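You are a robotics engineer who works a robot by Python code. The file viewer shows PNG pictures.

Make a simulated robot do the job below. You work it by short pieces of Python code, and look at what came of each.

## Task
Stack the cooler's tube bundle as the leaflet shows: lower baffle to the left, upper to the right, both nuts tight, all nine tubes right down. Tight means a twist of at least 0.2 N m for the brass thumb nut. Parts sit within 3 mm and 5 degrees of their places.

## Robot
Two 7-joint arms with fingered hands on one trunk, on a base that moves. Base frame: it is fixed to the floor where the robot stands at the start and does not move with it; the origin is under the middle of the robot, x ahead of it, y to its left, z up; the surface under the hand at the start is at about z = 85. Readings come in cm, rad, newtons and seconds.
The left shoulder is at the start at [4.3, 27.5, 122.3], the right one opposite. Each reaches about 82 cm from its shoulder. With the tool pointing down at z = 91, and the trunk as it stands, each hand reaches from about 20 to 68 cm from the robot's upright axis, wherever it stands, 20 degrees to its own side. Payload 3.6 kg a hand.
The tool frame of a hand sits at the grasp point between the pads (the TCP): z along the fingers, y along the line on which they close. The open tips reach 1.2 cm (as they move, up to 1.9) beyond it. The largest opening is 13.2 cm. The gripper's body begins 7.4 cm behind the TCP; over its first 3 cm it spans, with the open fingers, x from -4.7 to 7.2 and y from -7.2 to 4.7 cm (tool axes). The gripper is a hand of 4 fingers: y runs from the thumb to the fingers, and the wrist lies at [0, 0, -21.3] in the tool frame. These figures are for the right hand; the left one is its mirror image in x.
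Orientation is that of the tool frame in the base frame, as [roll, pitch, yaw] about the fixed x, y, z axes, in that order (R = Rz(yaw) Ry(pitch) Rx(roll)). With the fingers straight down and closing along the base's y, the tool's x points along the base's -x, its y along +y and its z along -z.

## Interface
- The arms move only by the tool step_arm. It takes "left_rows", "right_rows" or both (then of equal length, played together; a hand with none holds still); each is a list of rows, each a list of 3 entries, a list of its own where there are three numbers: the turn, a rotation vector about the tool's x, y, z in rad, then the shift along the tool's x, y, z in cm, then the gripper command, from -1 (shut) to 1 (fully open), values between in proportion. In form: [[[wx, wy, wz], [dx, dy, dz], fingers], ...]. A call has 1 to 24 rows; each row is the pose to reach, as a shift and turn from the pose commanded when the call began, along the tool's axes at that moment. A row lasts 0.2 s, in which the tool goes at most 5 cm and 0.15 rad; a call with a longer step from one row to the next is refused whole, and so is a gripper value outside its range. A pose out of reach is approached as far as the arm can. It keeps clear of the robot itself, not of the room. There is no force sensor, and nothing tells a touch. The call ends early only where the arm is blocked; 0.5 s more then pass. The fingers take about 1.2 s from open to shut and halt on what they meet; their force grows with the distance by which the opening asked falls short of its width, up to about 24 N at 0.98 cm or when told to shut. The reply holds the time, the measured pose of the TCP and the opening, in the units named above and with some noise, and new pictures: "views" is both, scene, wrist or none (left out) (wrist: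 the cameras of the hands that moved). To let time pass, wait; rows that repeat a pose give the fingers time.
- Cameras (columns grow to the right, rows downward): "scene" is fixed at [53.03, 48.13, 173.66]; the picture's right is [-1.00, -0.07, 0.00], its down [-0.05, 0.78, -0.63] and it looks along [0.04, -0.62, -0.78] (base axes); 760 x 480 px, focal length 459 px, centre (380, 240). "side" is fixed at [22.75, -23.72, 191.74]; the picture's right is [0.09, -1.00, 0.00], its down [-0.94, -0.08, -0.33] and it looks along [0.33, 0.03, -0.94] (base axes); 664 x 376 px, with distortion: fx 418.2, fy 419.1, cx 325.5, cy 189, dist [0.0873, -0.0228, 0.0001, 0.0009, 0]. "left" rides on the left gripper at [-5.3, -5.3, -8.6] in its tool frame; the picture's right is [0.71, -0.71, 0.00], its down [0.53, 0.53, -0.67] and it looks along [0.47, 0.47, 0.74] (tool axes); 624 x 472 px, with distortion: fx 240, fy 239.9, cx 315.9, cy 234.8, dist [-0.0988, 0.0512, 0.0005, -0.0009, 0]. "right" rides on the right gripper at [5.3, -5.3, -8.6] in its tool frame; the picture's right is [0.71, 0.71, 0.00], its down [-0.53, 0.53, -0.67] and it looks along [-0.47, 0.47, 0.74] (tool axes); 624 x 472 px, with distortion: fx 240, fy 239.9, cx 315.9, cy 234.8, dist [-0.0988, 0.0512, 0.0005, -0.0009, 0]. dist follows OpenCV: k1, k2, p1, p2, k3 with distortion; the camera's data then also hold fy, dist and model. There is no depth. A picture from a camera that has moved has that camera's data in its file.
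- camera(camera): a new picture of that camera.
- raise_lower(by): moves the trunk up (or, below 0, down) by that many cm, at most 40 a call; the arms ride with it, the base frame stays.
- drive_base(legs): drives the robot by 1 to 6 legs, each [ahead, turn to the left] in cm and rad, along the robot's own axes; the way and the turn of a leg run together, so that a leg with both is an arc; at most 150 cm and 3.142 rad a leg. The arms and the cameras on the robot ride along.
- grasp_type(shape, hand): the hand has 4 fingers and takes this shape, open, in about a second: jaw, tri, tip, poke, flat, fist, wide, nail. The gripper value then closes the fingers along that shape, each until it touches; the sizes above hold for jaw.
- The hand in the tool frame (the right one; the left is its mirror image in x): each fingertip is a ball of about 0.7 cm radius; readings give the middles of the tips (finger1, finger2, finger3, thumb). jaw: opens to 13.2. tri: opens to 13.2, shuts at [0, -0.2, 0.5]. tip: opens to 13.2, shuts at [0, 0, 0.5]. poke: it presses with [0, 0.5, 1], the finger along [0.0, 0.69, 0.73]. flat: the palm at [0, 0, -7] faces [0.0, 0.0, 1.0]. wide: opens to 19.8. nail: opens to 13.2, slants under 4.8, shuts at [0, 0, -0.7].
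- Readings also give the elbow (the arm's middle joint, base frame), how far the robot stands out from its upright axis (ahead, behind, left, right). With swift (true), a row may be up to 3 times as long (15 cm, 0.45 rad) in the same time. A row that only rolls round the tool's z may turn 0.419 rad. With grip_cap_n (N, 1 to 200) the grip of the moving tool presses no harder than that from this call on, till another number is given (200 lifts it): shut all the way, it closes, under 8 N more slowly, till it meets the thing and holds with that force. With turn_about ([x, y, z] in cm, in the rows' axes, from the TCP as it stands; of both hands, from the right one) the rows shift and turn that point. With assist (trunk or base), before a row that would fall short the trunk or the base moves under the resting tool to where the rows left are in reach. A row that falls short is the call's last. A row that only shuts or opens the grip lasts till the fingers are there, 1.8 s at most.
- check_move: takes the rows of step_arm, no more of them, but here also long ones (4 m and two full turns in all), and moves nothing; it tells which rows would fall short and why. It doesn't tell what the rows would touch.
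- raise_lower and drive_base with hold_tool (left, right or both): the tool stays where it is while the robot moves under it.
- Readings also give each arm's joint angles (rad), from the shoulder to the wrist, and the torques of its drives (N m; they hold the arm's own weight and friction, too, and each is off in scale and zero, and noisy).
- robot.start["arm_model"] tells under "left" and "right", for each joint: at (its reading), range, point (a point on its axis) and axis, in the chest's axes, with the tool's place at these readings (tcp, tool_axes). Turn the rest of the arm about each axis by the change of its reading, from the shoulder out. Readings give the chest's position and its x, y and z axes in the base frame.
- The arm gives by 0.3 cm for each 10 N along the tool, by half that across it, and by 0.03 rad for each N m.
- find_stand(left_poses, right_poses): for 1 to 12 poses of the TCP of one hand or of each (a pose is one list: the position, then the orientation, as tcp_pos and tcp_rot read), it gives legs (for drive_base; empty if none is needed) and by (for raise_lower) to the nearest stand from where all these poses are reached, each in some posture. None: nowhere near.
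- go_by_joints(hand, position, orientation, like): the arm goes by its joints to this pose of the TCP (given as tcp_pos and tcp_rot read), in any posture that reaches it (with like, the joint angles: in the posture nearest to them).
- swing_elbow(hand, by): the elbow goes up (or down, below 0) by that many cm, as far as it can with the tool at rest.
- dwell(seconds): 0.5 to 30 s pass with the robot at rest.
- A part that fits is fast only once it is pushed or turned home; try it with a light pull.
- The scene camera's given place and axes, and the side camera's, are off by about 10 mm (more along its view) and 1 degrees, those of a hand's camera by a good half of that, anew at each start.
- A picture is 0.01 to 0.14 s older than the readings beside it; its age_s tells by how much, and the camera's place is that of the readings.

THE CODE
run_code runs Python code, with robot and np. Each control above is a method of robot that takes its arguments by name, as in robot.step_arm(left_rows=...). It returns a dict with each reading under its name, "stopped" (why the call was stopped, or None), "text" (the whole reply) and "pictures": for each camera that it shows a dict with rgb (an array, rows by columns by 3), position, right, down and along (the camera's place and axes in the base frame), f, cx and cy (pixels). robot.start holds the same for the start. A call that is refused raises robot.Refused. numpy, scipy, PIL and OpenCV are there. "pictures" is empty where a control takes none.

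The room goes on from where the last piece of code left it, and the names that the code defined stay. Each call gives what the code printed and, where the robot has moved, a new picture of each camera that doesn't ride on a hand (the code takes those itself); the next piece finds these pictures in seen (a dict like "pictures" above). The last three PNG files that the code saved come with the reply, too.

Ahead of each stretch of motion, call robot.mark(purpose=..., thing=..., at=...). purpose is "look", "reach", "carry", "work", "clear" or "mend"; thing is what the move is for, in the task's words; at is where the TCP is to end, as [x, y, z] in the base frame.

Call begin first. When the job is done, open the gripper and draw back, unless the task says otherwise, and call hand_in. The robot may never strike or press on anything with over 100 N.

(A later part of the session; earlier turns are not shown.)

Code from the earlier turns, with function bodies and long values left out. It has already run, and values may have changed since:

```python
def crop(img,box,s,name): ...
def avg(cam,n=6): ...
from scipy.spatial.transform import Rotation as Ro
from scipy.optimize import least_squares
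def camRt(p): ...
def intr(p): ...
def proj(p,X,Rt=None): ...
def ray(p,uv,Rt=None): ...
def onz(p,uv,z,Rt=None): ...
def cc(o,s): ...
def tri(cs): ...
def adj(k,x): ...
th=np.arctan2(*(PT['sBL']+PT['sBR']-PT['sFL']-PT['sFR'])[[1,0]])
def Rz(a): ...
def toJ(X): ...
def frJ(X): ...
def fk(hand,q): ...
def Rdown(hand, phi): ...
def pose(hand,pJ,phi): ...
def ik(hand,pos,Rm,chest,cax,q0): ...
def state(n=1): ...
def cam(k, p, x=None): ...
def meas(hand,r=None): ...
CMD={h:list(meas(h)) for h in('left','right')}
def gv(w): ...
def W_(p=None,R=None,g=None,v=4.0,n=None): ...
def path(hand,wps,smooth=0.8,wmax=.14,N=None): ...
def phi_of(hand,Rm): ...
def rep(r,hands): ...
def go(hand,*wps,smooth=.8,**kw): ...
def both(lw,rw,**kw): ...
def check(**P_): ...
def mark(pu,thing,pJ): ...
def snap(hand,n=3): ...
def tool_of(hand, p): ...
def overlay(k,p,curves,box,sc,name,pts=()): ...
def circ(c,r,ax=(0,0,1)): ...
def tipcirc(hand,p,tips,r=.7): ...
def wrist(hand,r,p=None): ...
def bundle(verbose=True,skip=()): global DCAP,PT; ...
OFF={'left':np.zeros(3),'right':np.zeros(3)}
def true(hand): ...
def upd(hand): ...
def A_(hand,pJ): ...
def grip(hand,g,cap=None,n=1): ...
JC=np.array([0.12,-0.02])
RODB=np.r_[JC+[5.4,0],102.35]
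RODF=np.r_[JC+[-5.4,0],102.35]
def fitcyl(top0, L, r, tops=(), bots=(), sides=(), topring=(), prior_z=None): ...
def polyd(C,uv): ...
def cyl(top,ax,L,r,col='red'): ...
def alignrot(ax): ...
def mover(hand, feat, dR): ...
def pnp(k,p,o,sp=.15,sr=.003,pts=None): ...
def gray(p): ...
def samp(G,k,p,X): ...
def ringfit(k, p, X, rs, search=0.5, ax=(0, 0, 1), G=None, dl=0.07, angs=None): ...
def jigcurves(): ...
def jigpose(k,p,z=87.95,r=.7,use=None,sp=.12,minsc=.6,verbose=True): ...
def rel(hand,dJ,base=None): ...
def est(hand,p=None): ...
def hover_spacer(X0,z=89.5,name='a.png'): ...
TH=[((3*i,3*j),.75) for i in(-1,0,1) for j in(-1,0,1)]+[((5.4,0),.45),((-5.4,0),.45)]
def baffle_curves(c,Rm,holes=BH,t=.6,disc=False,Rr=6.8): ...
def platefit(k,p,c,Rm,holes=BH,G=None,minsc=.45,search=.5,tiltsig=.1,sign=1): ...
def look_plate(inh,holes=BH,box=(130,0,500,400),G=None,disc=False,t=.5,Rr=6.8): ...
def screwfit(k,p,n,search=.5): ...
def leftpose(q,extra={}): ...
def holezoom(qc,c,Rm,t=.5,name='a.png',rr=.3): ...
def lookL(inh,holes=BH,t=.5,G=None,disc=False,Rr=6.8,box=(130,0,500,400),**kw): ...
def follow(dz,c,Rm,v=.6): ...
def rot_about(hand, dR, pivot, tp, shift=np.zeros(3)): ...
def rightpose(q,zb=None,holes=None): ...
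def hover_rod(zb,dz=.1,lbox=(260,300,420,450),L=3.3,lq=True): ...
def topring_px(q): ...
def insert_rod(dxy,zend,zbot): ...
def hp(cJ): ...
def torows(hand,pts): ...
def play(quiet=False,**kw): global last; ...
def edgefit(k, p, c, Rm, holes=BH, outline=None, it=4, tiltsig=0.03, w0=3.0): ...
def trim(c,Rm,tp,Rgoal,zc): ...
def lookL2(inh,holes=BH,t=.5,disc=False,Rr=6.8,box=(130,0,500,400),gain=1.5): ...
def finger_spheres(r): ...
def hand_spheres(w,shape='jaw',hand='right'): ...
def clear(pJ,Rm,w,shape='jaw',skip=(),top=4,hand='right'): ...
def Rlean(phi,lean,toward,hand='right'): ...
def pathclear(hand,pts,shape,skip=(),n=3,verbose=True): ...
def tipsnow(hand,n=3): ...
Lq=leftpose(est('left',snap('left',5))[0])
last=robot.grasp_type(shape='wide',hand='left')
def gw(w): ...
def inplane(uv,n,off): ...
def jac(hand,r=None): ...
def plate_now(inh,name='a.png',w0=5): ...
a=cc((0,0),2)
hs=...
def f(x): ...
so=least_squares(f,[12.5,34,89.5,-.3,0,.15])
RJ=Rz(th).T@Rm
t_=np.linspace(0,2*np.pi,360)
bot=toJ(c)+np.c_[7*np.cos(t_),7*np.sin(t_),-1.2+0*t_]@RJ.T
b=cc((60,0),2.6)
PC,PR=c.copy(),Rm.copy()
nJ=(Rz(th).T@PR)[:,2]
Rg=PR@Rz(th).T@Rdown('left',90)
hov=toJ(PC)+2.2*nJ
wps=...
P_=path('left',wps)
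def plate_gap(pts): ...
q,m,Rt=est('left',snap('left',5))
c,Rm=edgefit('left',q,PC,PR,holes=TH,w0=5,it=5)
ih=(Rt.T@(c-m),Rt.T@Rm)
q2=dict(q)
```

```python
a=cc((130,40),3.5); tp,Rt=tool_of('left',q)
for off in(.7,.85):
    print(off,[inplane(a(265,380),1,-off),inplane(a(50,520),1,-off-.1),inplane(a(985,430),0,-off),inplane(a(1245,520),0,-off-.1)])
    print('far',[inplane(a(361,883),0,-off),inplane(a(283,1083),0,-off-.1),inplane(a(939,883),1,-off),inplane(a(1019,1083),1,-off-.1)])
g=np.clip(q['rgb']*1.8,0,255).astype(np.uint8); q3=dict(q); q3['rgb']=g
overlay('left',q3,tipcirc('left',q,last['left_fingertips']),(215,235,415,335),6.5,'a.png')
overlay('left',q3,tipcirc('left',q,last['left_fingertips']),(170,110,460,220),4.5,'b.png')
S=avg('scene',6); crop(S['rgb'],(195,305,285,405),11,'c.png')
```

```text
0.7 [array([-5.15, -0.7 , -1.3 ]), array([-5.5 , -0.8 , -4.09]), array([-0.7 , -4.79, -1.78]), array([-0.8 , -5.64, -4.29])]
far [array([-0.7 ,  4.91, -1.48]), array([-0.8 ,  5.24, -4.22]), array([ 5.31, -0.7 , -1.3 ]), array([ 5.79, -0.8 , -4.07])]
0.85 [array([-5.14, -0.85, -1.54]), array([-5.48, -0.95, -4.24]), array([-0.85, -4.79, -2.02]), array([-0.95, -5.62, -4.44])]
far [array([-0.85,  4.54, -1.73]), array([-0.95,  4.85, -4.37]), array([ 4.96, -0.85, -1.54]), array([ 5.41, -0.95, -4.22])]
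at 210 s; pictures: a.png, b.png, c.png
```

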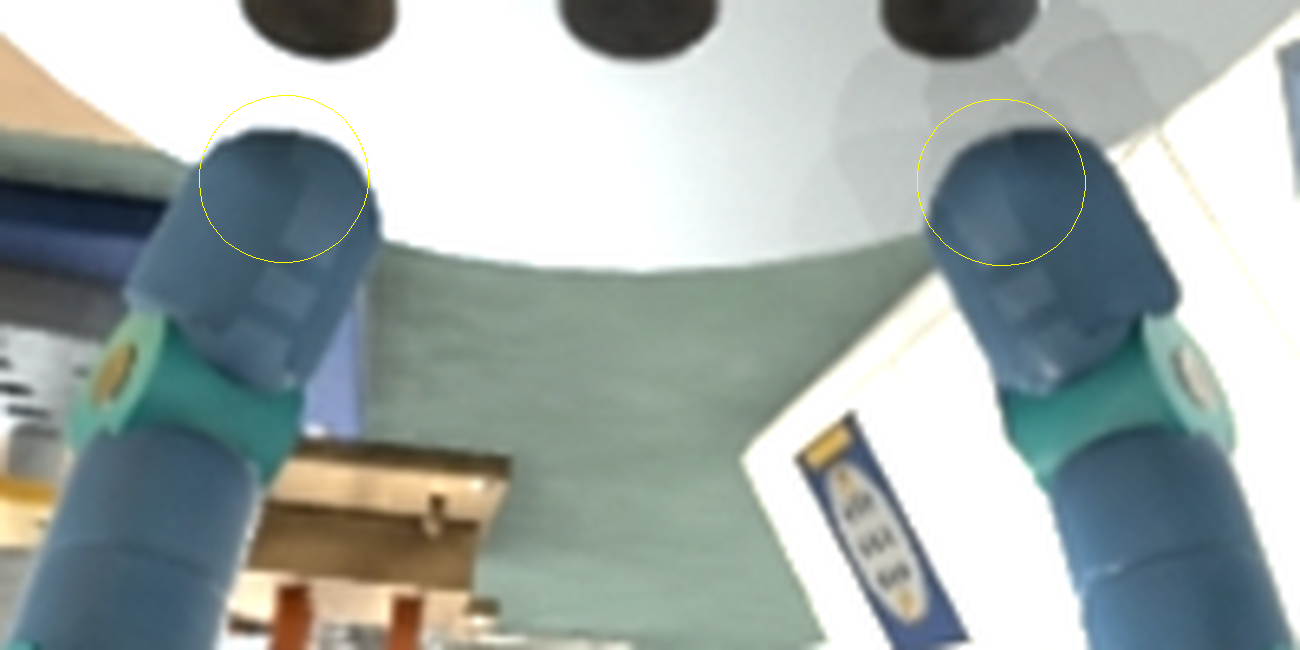

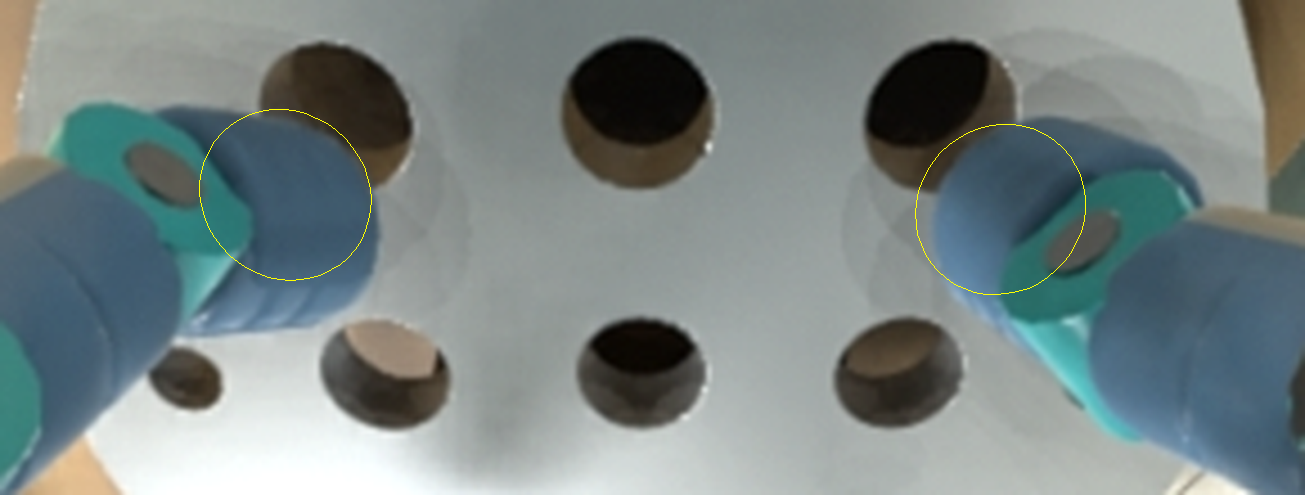

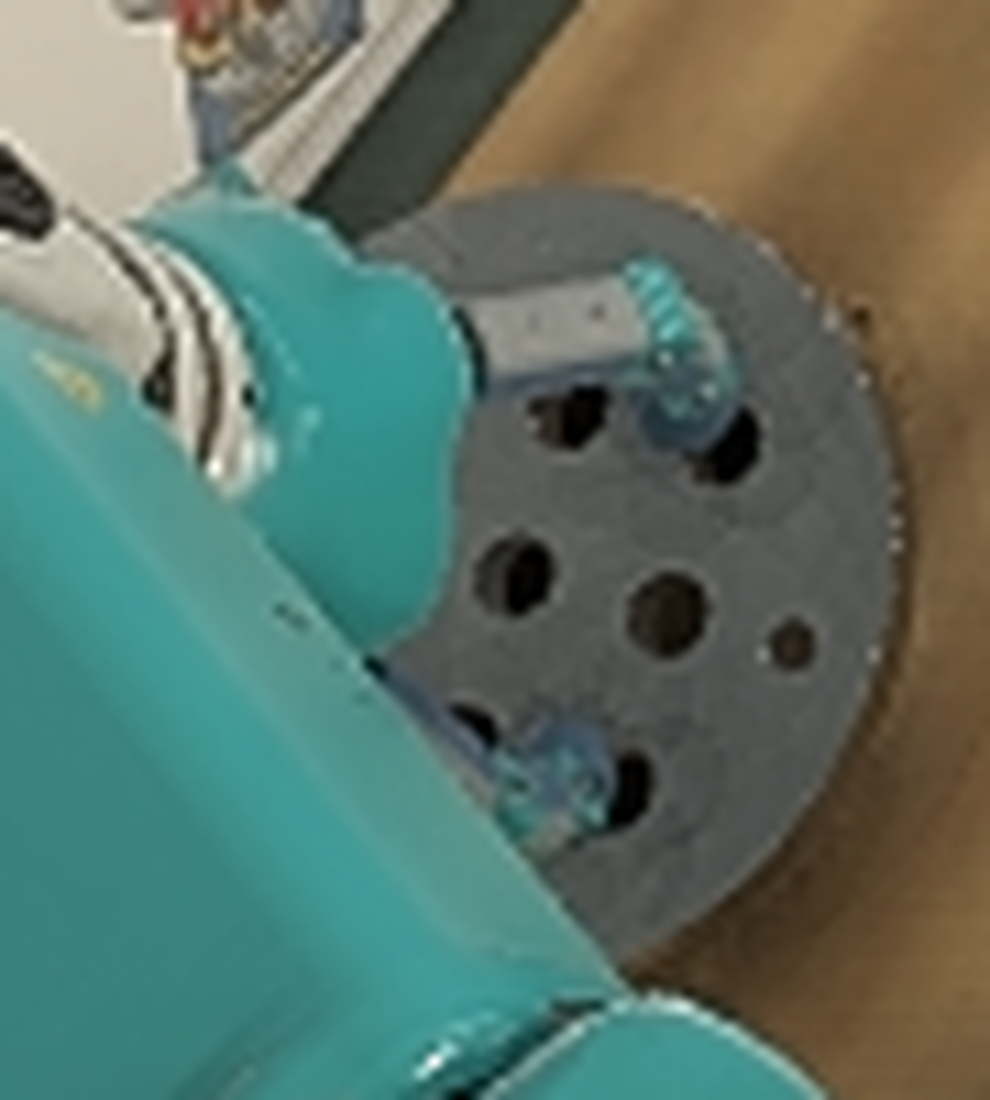

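```python
def relT(hand,d,base=None): return (CMD[hand][0] if base is None else base)+CMD[hand][1]@np.array(d,float)
print(last['left_joint torques'])
go('left',W_(relT('left',[-.07,0,1.0]),v=1),W_(relT('left',[-.07,0,2.4]),v=.35),smooth=.5)
ih=(np.array([0,0,.2]),ih[1])
ih,c,Rm=plate_now(ih,None)
q=est('left')[0]; q2=dict(q); q2['rgb']=np.clip(q['rgb']*1.4,0,255).astype(np.uint8)
overlay('left',q2,baffle_curves(c,Rm,holes=TH,t=1.2,disc=True,Rr=7.0)+tipcirc('left',q,last['left_fingertips']),(150,80,480,340),4,'a.png')
```

```text
[14.84, 4.4, 7.12, -0.86, 0.17, -0.03, 0.01]
left t 212.1 J [12.25 34.89 90.  ] phi 101.4 err [-0.16  0.26  0.4 ] [ 0.05 -0.02  0.03] w 7.12 q [1.213, 1.037, -1.349, 1.168, -1.189, 1.203, 1.239] elb [-15.  49. 118.]
edge plate [12.17 34.7  89.58] rot [-19.11   3.41  10.23] n 235 / 288 med 0.29
hand [12.08 34.89 89.84] in hand [0.13 0.03 0.31] top edge at fingers [0.3, 0.32, 0.32, 0.3] tips [[-4.37, -0.11, 0.56], [0.05, 4.11, 0.44], [4.23, -0.04, 0.47], [-0.08, -4.24, 0.47]] tq [14.07, 2.64, 7.5, 1.63, 0.76, -0.68, -0.05]
at 212 s; pictures: scene, side, a.png
```

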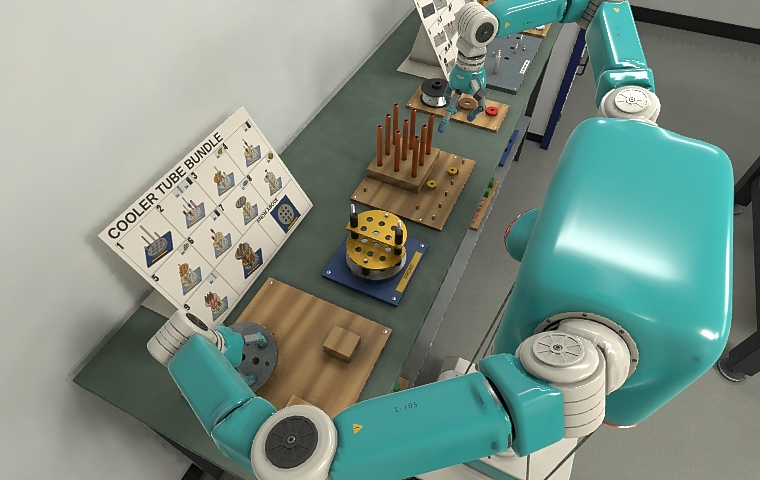

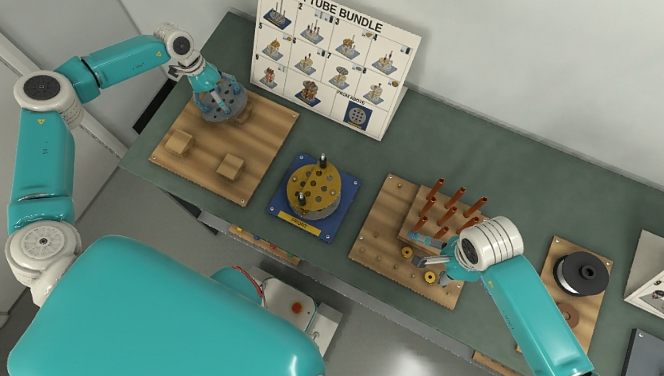

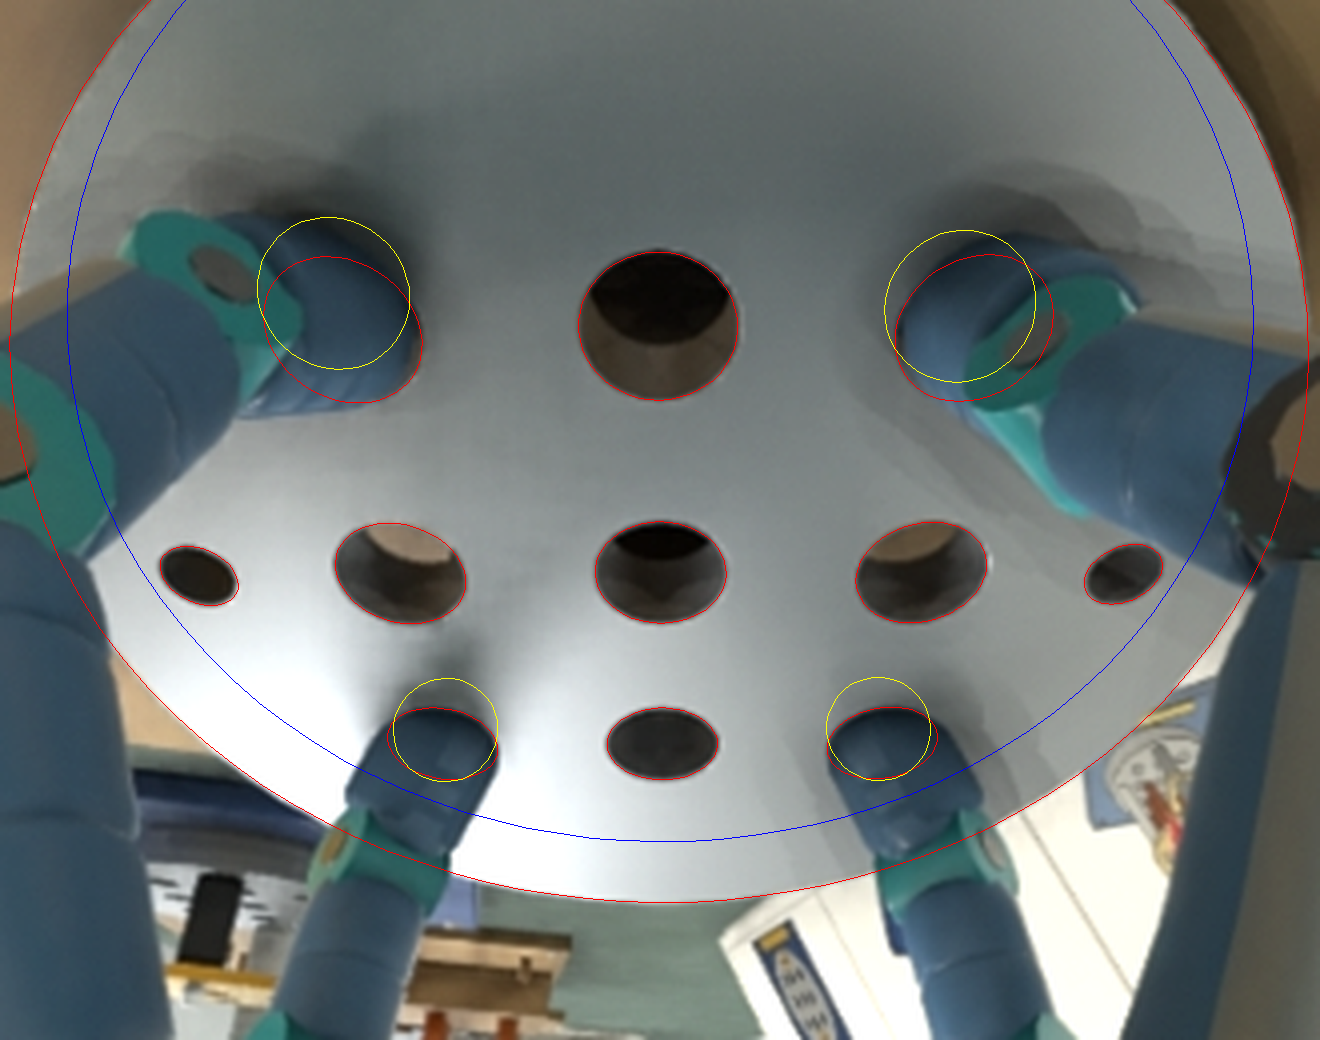

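```python
go('left',W_(relT('left',[.06,0,.6]),v=.25),smooth=.5)
ih,c,Rm=plate_now(ih,None)
q=est('left')[0]; q2=dict(q); q2['rgb']=np.clip(q['rgb']*1.4,0,255).astype(np.uint8)
overlay('left',q2,baffle_curves(c,Rm,holes=TH,t=1.2,disc=True,Rr=7.0)+tipcirc('left',q,last['left_fingertips']),(150,80,480,340),4,'a.png')
```

```text
left t 213.4 J [12.44 35.05 89.83] phi 101.4 err [-0.02  0.65  0.78] [-0.01 -0.12  0.14] w 7.09 q [1.21, 1.031, -1.349, 1.157, -1.187, 1.201, 1.234] elb [-15.  49. 117.]
edge plate [12.29 34.66 89.41] rot [-19.03   3.5   10.19] n 242 / 288 med 0.3
hand [12.18 34.88 89.53] in hand [0.18 0.08 0.19] top edge at fingers [0.15, 0.21, 0.23, 0.17] tips [[-4.27, 0.0, 0.49], [0.05, 4.11, 0.44], [4.23, -0.04, 0.47], [0.02, -4.3, 0.69]] tq [10.91, -0.44, 5.42, 1.97, 0.77, -1.74, -0.09]
at 213 s; pictures: scene, side, a.png
```

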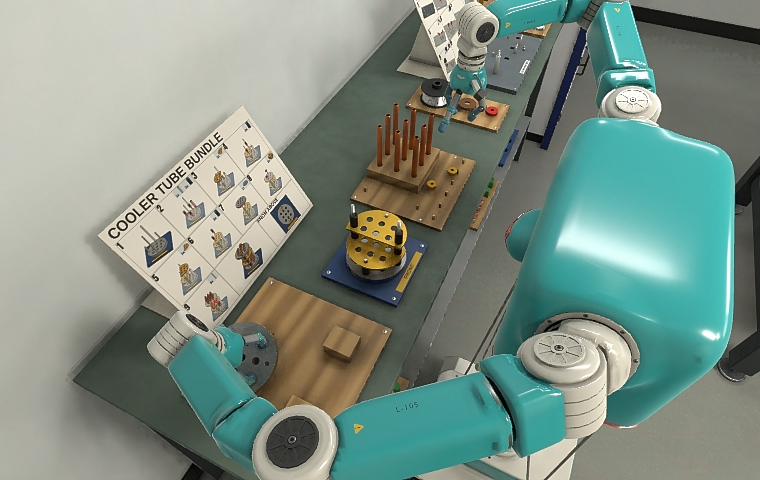

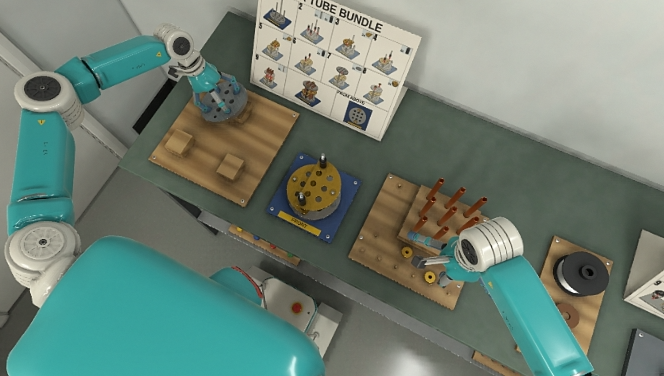

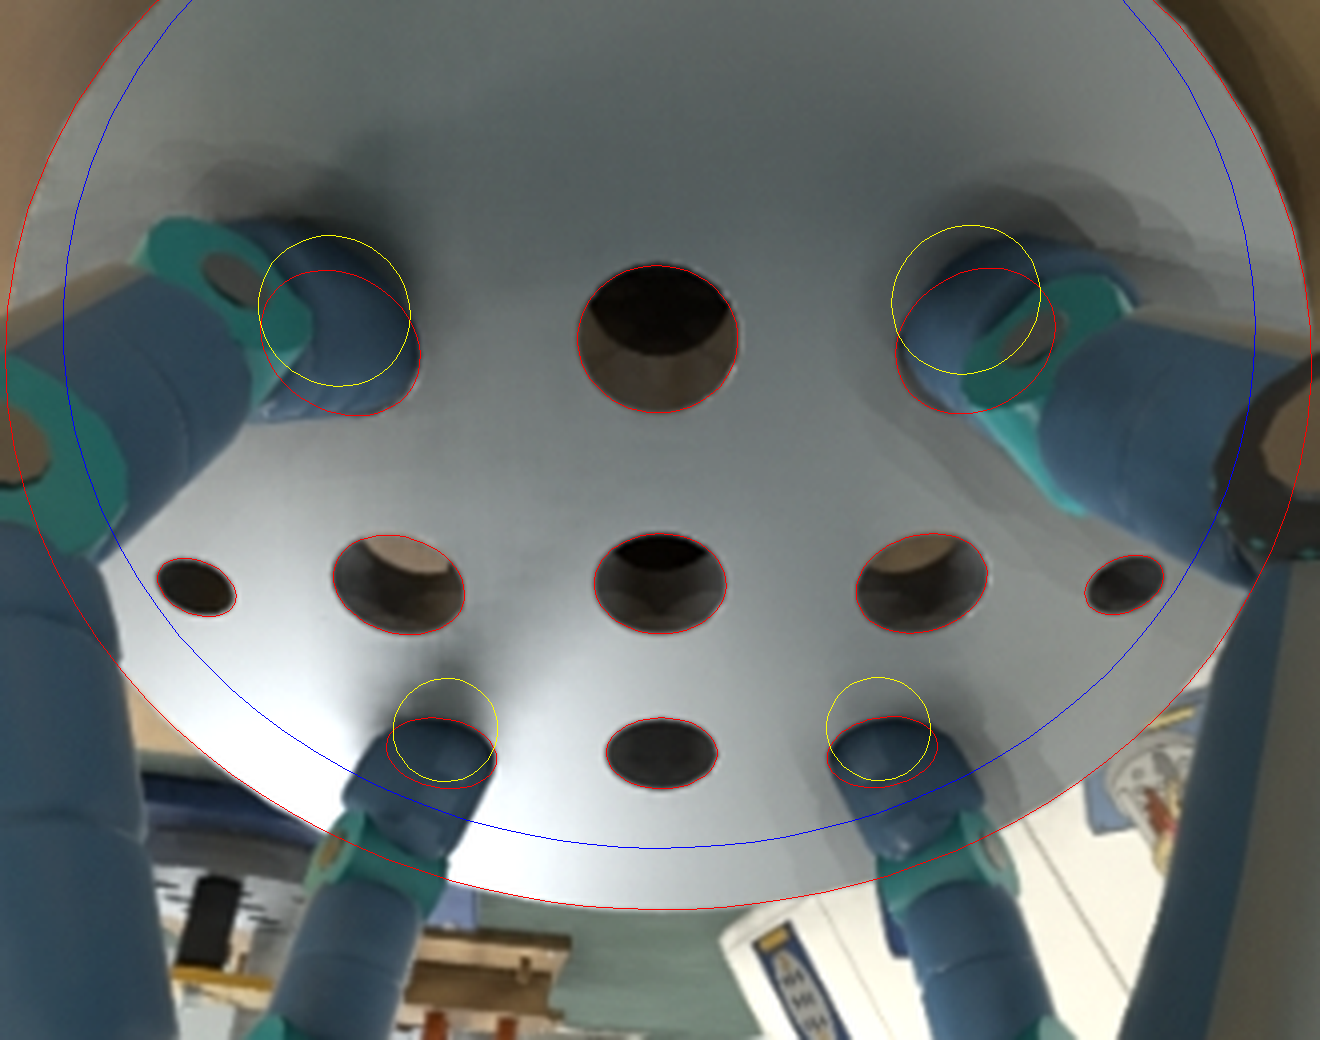

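```python
go('left',W_(g=gw(5.0),n=3),W_(n=2),smooth=.3)
ih,c,Rm=plate_now(ih,None)
go('left',W_(relT('left',[0,0,-.6]),v=.3),smooth=.5)
ih,c,Rm=plate_now(ih,None)
q=est('left')[0]; q2=dict(q); q2['rgb']=np.clip(q['rgb']*1.4,0,255).astype(np.uint8)
overlay('left',q2,baffle_curves(c,Rm,holes=TH,t=1.2,disc=True,Rr=7.0)+tipcirc('left',q,last['left_fingertips']),(150,80,480,340),4,'a.png')
```

```text
left t 214.9 J [12.33 34.81 89.38] phi 101.4 err [-0.14  0.41  0.33] [ 0.12 -0.13  0.11] w 6.37 q [1.206, 1.026, -1.351, 1.159, -1.192, 1.194, 1.236] elb [-15.  49. 117.]
edge plate [12.24 34.73 89.56] rot [-18.7    3.25  10.28] n 207 / 288 med 0.27
hand [12.15 34.77 89.28] in hand [ 0.16  0.06 -0.24] top edge at fingers [-0.29, -0.19, -0.19, -0.3] tips [[-3.71, -0.01, 0.43], [-0.1, 3.68, 0.37], [3.69, 0.0, 0.39], [0.04, -3.79, 0.37]] tq [14.02, 1.66, 7.2, 1.53, 0.62, -1.44, -0.01]
left t 216.2 J [12.32 34.82 89.42] phi 101.4 err [-0.14  0.22 -0.19] [0.24 0.06 0.05] w 6.37 q [1.21, 1.03, -1.353, 1.164, -1.192, 1.197, 1.241] elb [-15.  49. 117.]
edge plate [12.24 34.78 89.74] rot [-18.63   3.37  10.25] n 201 / 288 med 0.3
hand [12.14 34.84 89.51] in hand [ 0.16  0.05 -0.2 ] top edge at fingers [-0.22, -0.14, -0.18, -0.26] tips [[-3.7, -0.06, 0.4], [-0.1, 3.68, 0.37], [3.69, 0.0, 0.39], [0.04, -3.79, 0.37]] tq [18.04, 3.88, 10.34, 0.7, 0.91, -0.51, -0.03]
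at 216 s; pictures: scene, side, a.png
```

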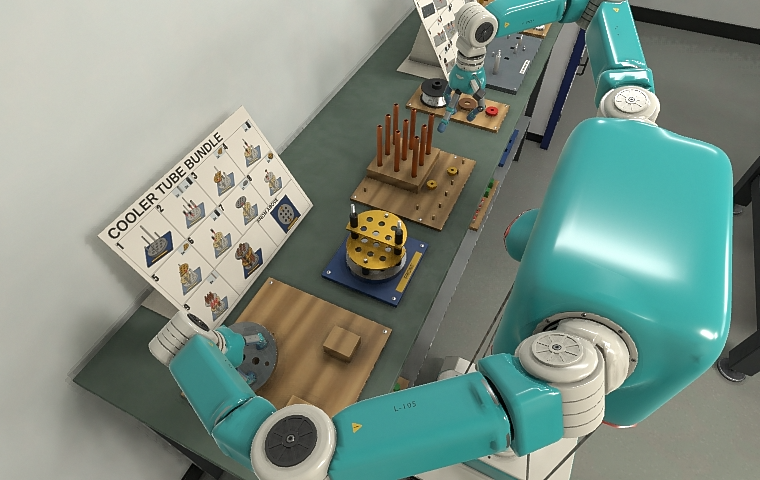

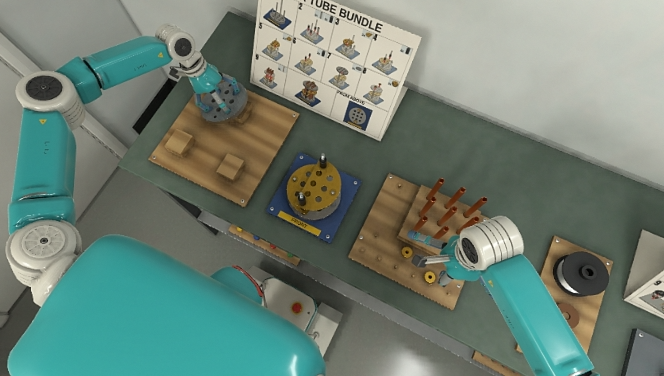

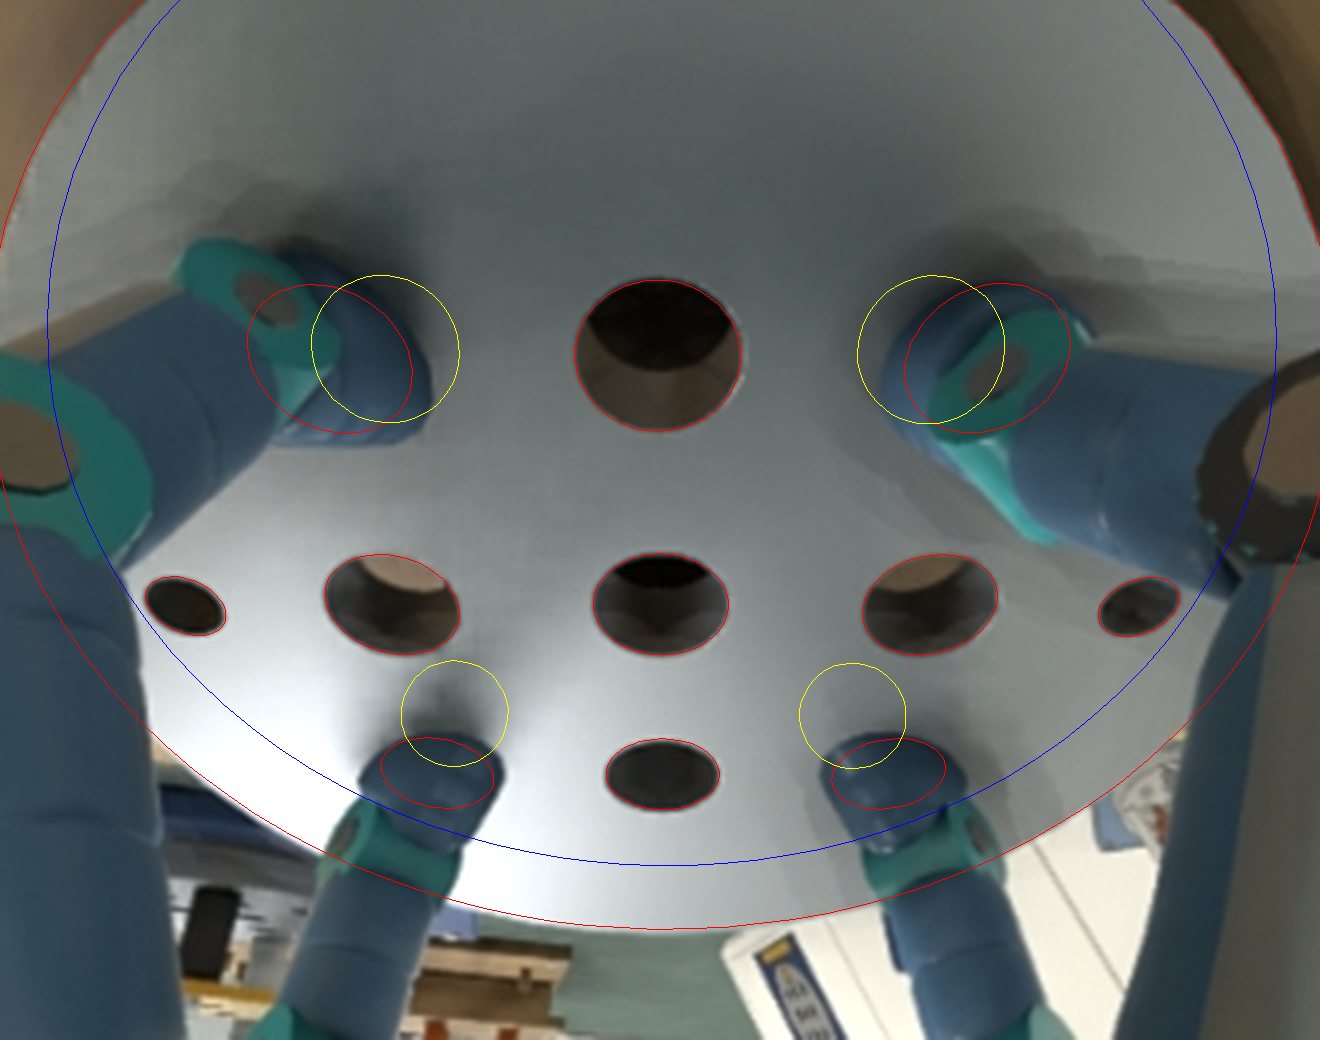

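```python
go('left',W_(rel('left',[0,0,.7]),v=.35),W_(n=5),smooth=.5)
ih,c,Rm=plate_now(ih,None)
RJ=Rz(th).T@Rm; bot=toJ(c)+np.c_[7*np.cos(t_),7*np.sin(t_),-1.2+0*t_]@RJ.T; print('low',bot[bot[:,2].argmin()])
```

```text
left t 218.6 J [12.48 34.72 90.59] phi 101.3 err [0.01 0.12 0.28] [ 0.1  -0.05  0.04] w 6.35 q [1.237, 1.042, -1.377, 1.173, -1.169, 1.199, 1.243] elb [-15.  49. 118.]
edge plate [12.39 34.71 90.63] rot [-18.52   3.32  10.24] n 197 / 288 med 0.29
hand [12.28 34.79 90.44] in hand [ 0.17  0.05 -0.16] top edge at fingers [-0.21, -0.09, -0.12, -0.24] tips [[-3.7, -0.06, 0.4], [-0.1, 3.68, 0.37], [3.69, 0.0, 0.39], [0.04, -3.79, 0.37]] tq [21.3, 6.68, 13.55, -0.46, 0.91, -0.51, 0.06]
low [12.4  40.95 87.24]
at 219 s; pictures: scene, side
```

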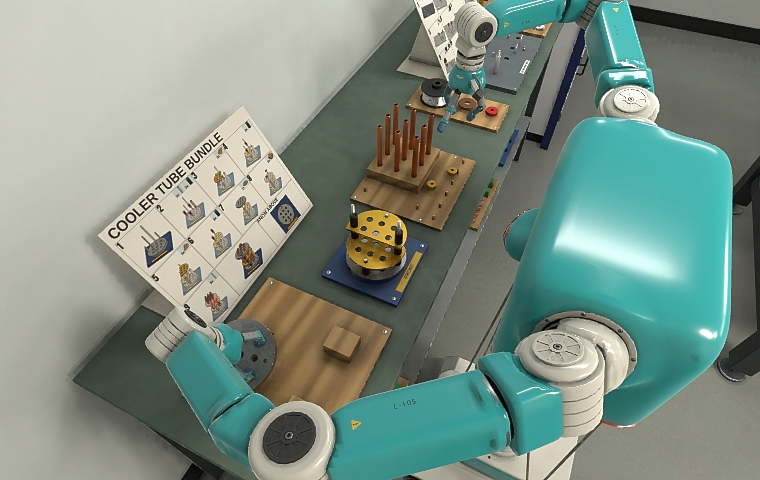

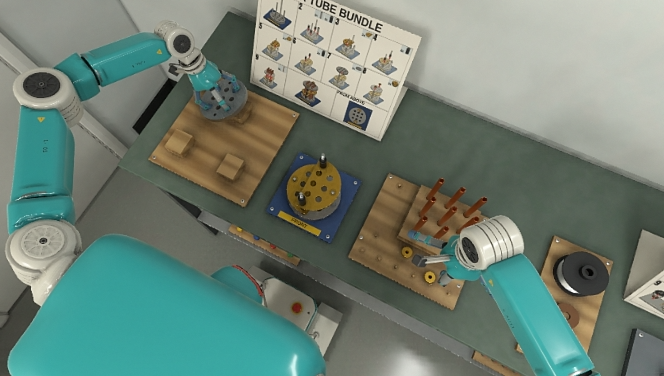

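```python
mark('carry','top tube sheet onto the rods',[JC[0],JC[1],100.1])
Rlev=Rdown('left',90)
go('left',W_(A_('left',[12.3,30.3,91.3]),Rlev,v=1.2,n=5),W_(n=2),smooth=1.0)
ih,c,Rm=plate_now(ih,'a.png')
```

```text
left t 220.9 J [12.61 30.1  91.53] phi 90.2 err [ 0.06 -0.1   0.23] [ 0.15 -0.15  0.24] w 6.3 q [1.421, 0.908, -1.534, 1.295, -1.454, 1.288, 1.449] elb [-12.  44. 121.]
edge plate [12.4  30.09 91.61] rot [ 1.16 -0.25  0.1 ] n 203 / 288 med 0.27
hand [12.32 30.25 91.46] in hand [ 0.17  0.05 -0.15] top edge at fingers [-0.22, -0.05, -0.08, -0.25] tips [[-3.7, -0.06, 0.4], [-0.1, 3.68, 0.37], [3.69, 0.0, 0.39], [0.04, -3.79, 0.37]] tq [21.98, 5.89, 12.86, -1.26, -0.05, -0.06, 0.01]
at 221 s; pictures: scene, side, a.png
```

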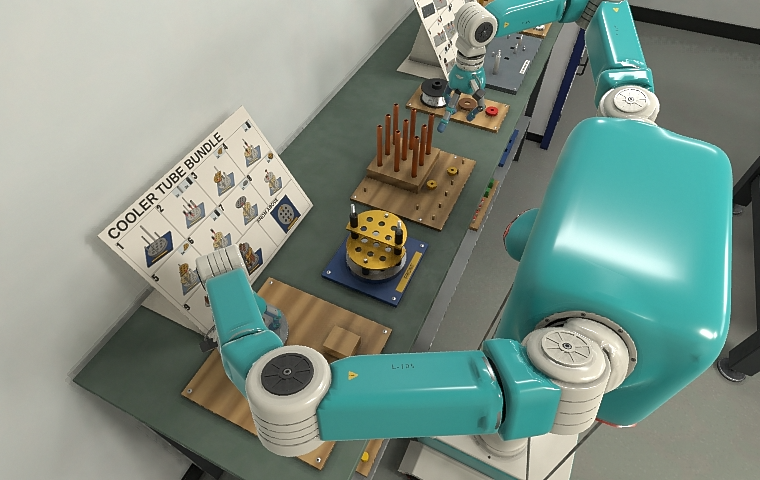

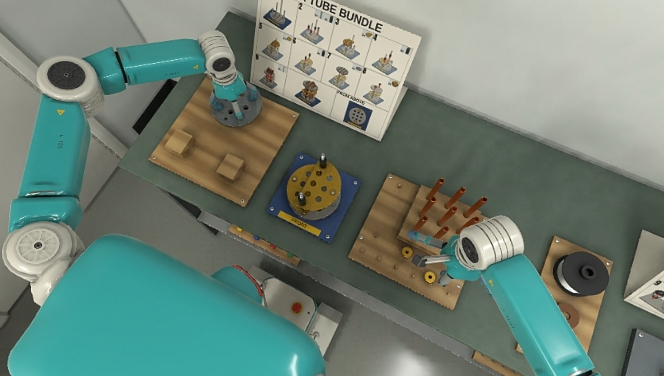

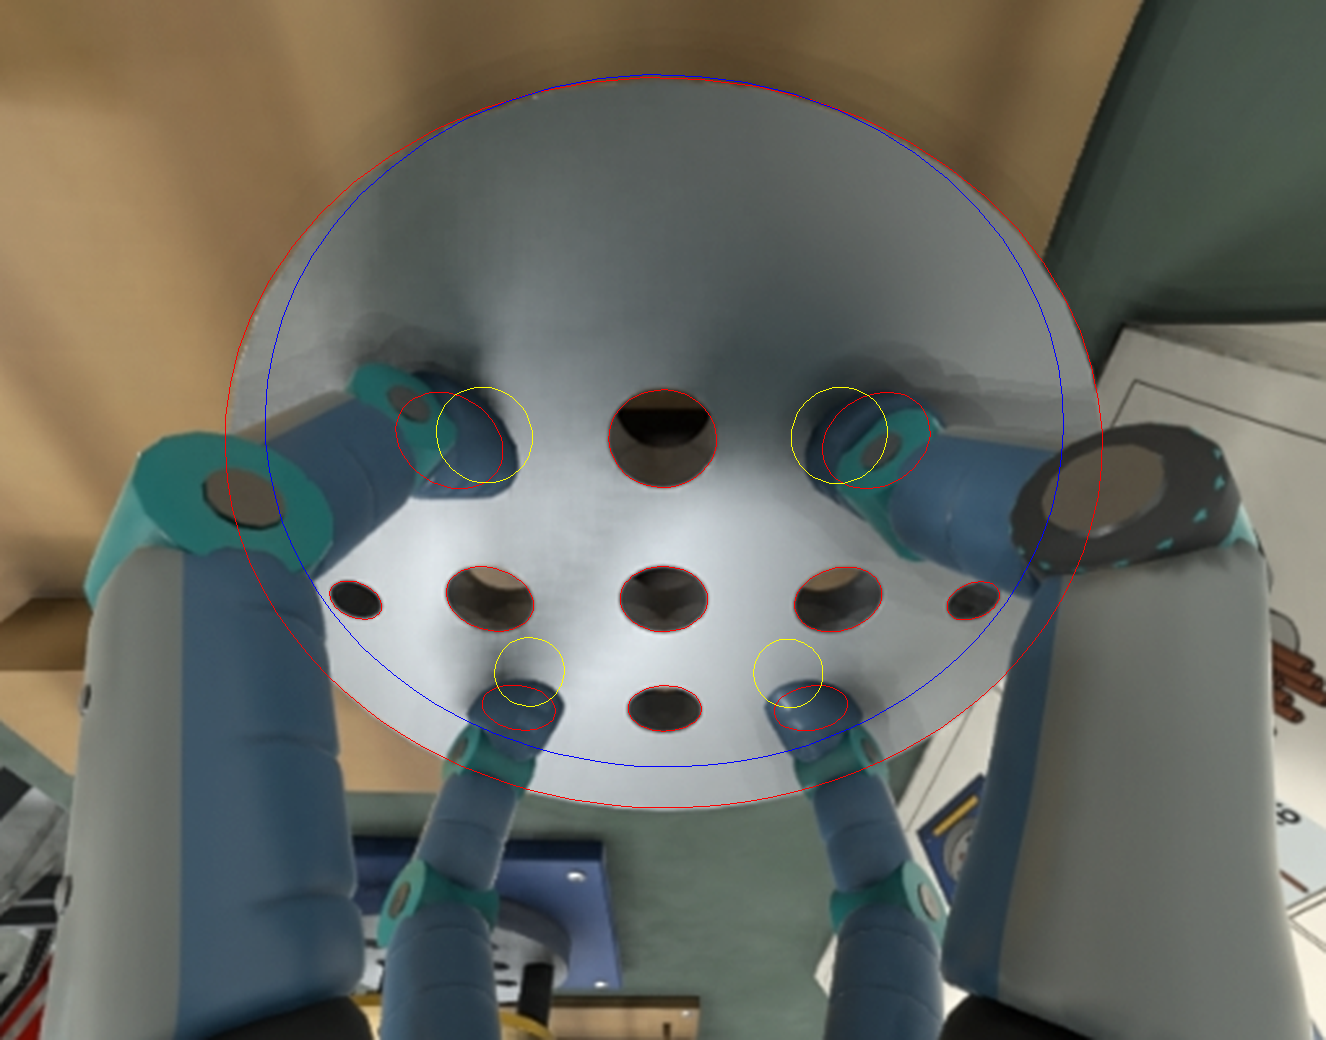

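```python
Rl2=Ro.from_rotvec(Rz(th)@np.radians([-.6,.15,-.05])).as_matrix()@Rlev
H=np.array([JC[0]-.08,JC[1]+.16,103.9])
wps=[W_(A_('left',[11.5,28.5,95]),v=1.8),W_(A_('left',[6,18,105.2]),Rl2,v=3),W_(A_('left',[H[0],H[1]+1.5,105.2]),v=3),W_(A_('left',H+[0,0,.8]),v=1.2),W_(A_('left',H),v=.6)]
P_=path('left',wps,smooth=1.2); check(left=P_)
print([(toJ(p+OFF['left']).round(1).tolist()) for p,_,_ in P_])
```

```text
every row is in reach
left fingertips at the last pose, as now bent (base frame): [[55.5, -13.0, 103.6], [53.6, -17.9, 103.6], [58.4, -19.8, 103.6], [60.4, -15.0, 103.6]]
[[12.2, 30.1, 91.7], [12.0, 29.7, 92.6], [11.6, 28.9, 94.0], [11.0, 27.6, 95.7], [10.1, 25.9, 97.6], [9.1, 23.9, 99.5], [8.1, 22.0, 101.4], [7.1, 20.0, 103.2], [6.0, 17.8, 104.5], [5.0, 15.3, 105.1], [4.0, 12.6, 105.2], [3.0, 9.9, 105.2], [2.1, 7.2, 105.2], [1.1, 4.5, 105.2], [0.4, 2.2, 105.1], [0.1, 0.8, 104.8], [0.0, 0.3, 104.4], [0.0, 0.1, 104.0], [0.0, 0.1, 103.9]]
at 221 s; pictures: scene, side
```

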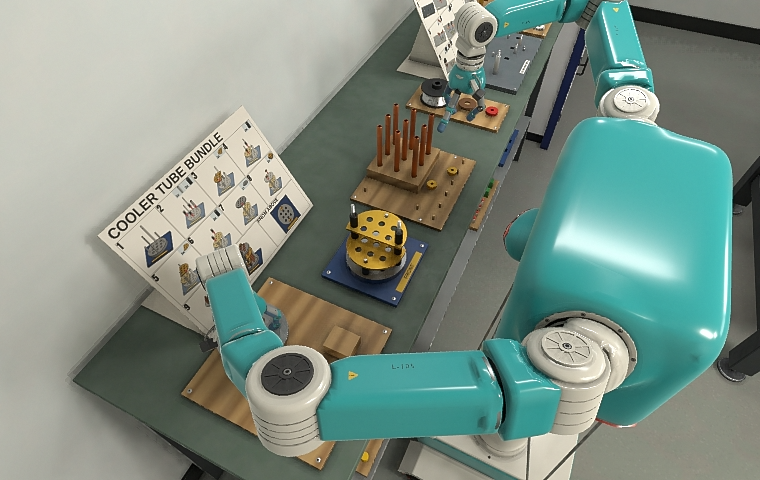

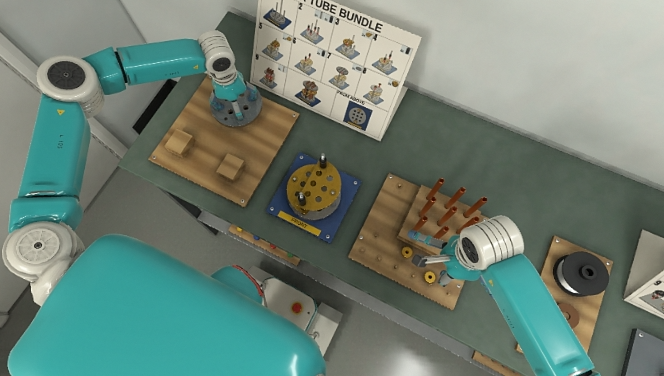

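```python
play(left=P_)
TH5=[h for h in TH if not(abs(h[0][0])==3 and abs(h[0][1])==3)]
qc,tp,c,Rm=lookL2(ih,holes=TH5,t=1.2,disc=True,Rr=7.0,box=(130,0,500,400),gain=1.3)
S=avg('scene',6); overlay('scene',S,baffle_curves(c,Rm,holes=TH5,t=1.2,disc=True,Rr=7.0)+[(circ(frJ(x),.28),'cyan') for x in(RODB,RODF)],(320,170,440,300),9,'b.png')
```

```text
left t 226.0 J [  0.32   0.06 104.03] phi 90.1 err [0.03 0.02 0.13] [ 0.05 -0.17  0.12] w 6.28 q [1.794, 0.442, -1.436, 1.484, -1.319, 1.443, 2.173] elb [ -8.  28. 128.]
sFL 1.57 sBL 1.62 sFR 0.28 sBR 0.12 pnp shift [-0.06 -0.03 -0.  ] rot [-0.01  0.02 -0.03] rms 0.0385
tcp [  0.01   0.12 103.98] cmd [  0.29   0.04 103.9 ] d [-0.28  0.08  0.08] [20.27, 5.78, 14.01, -2.83, -0.04, -0.03, 0.06]
edge plate [  0.1   -0.06 104.06] rot [-0.07 -0.32  0.01] n 163 / 176 med 0.22
in hand [ 0.19  0.07 -0.08] [-0.51 -0.19  0.04]
rod holes [  5.51  -0.06 102.89] [ -5.29  -0.07 102.83]
at 226 s; pictures: scene, side, a.png, b.png
```

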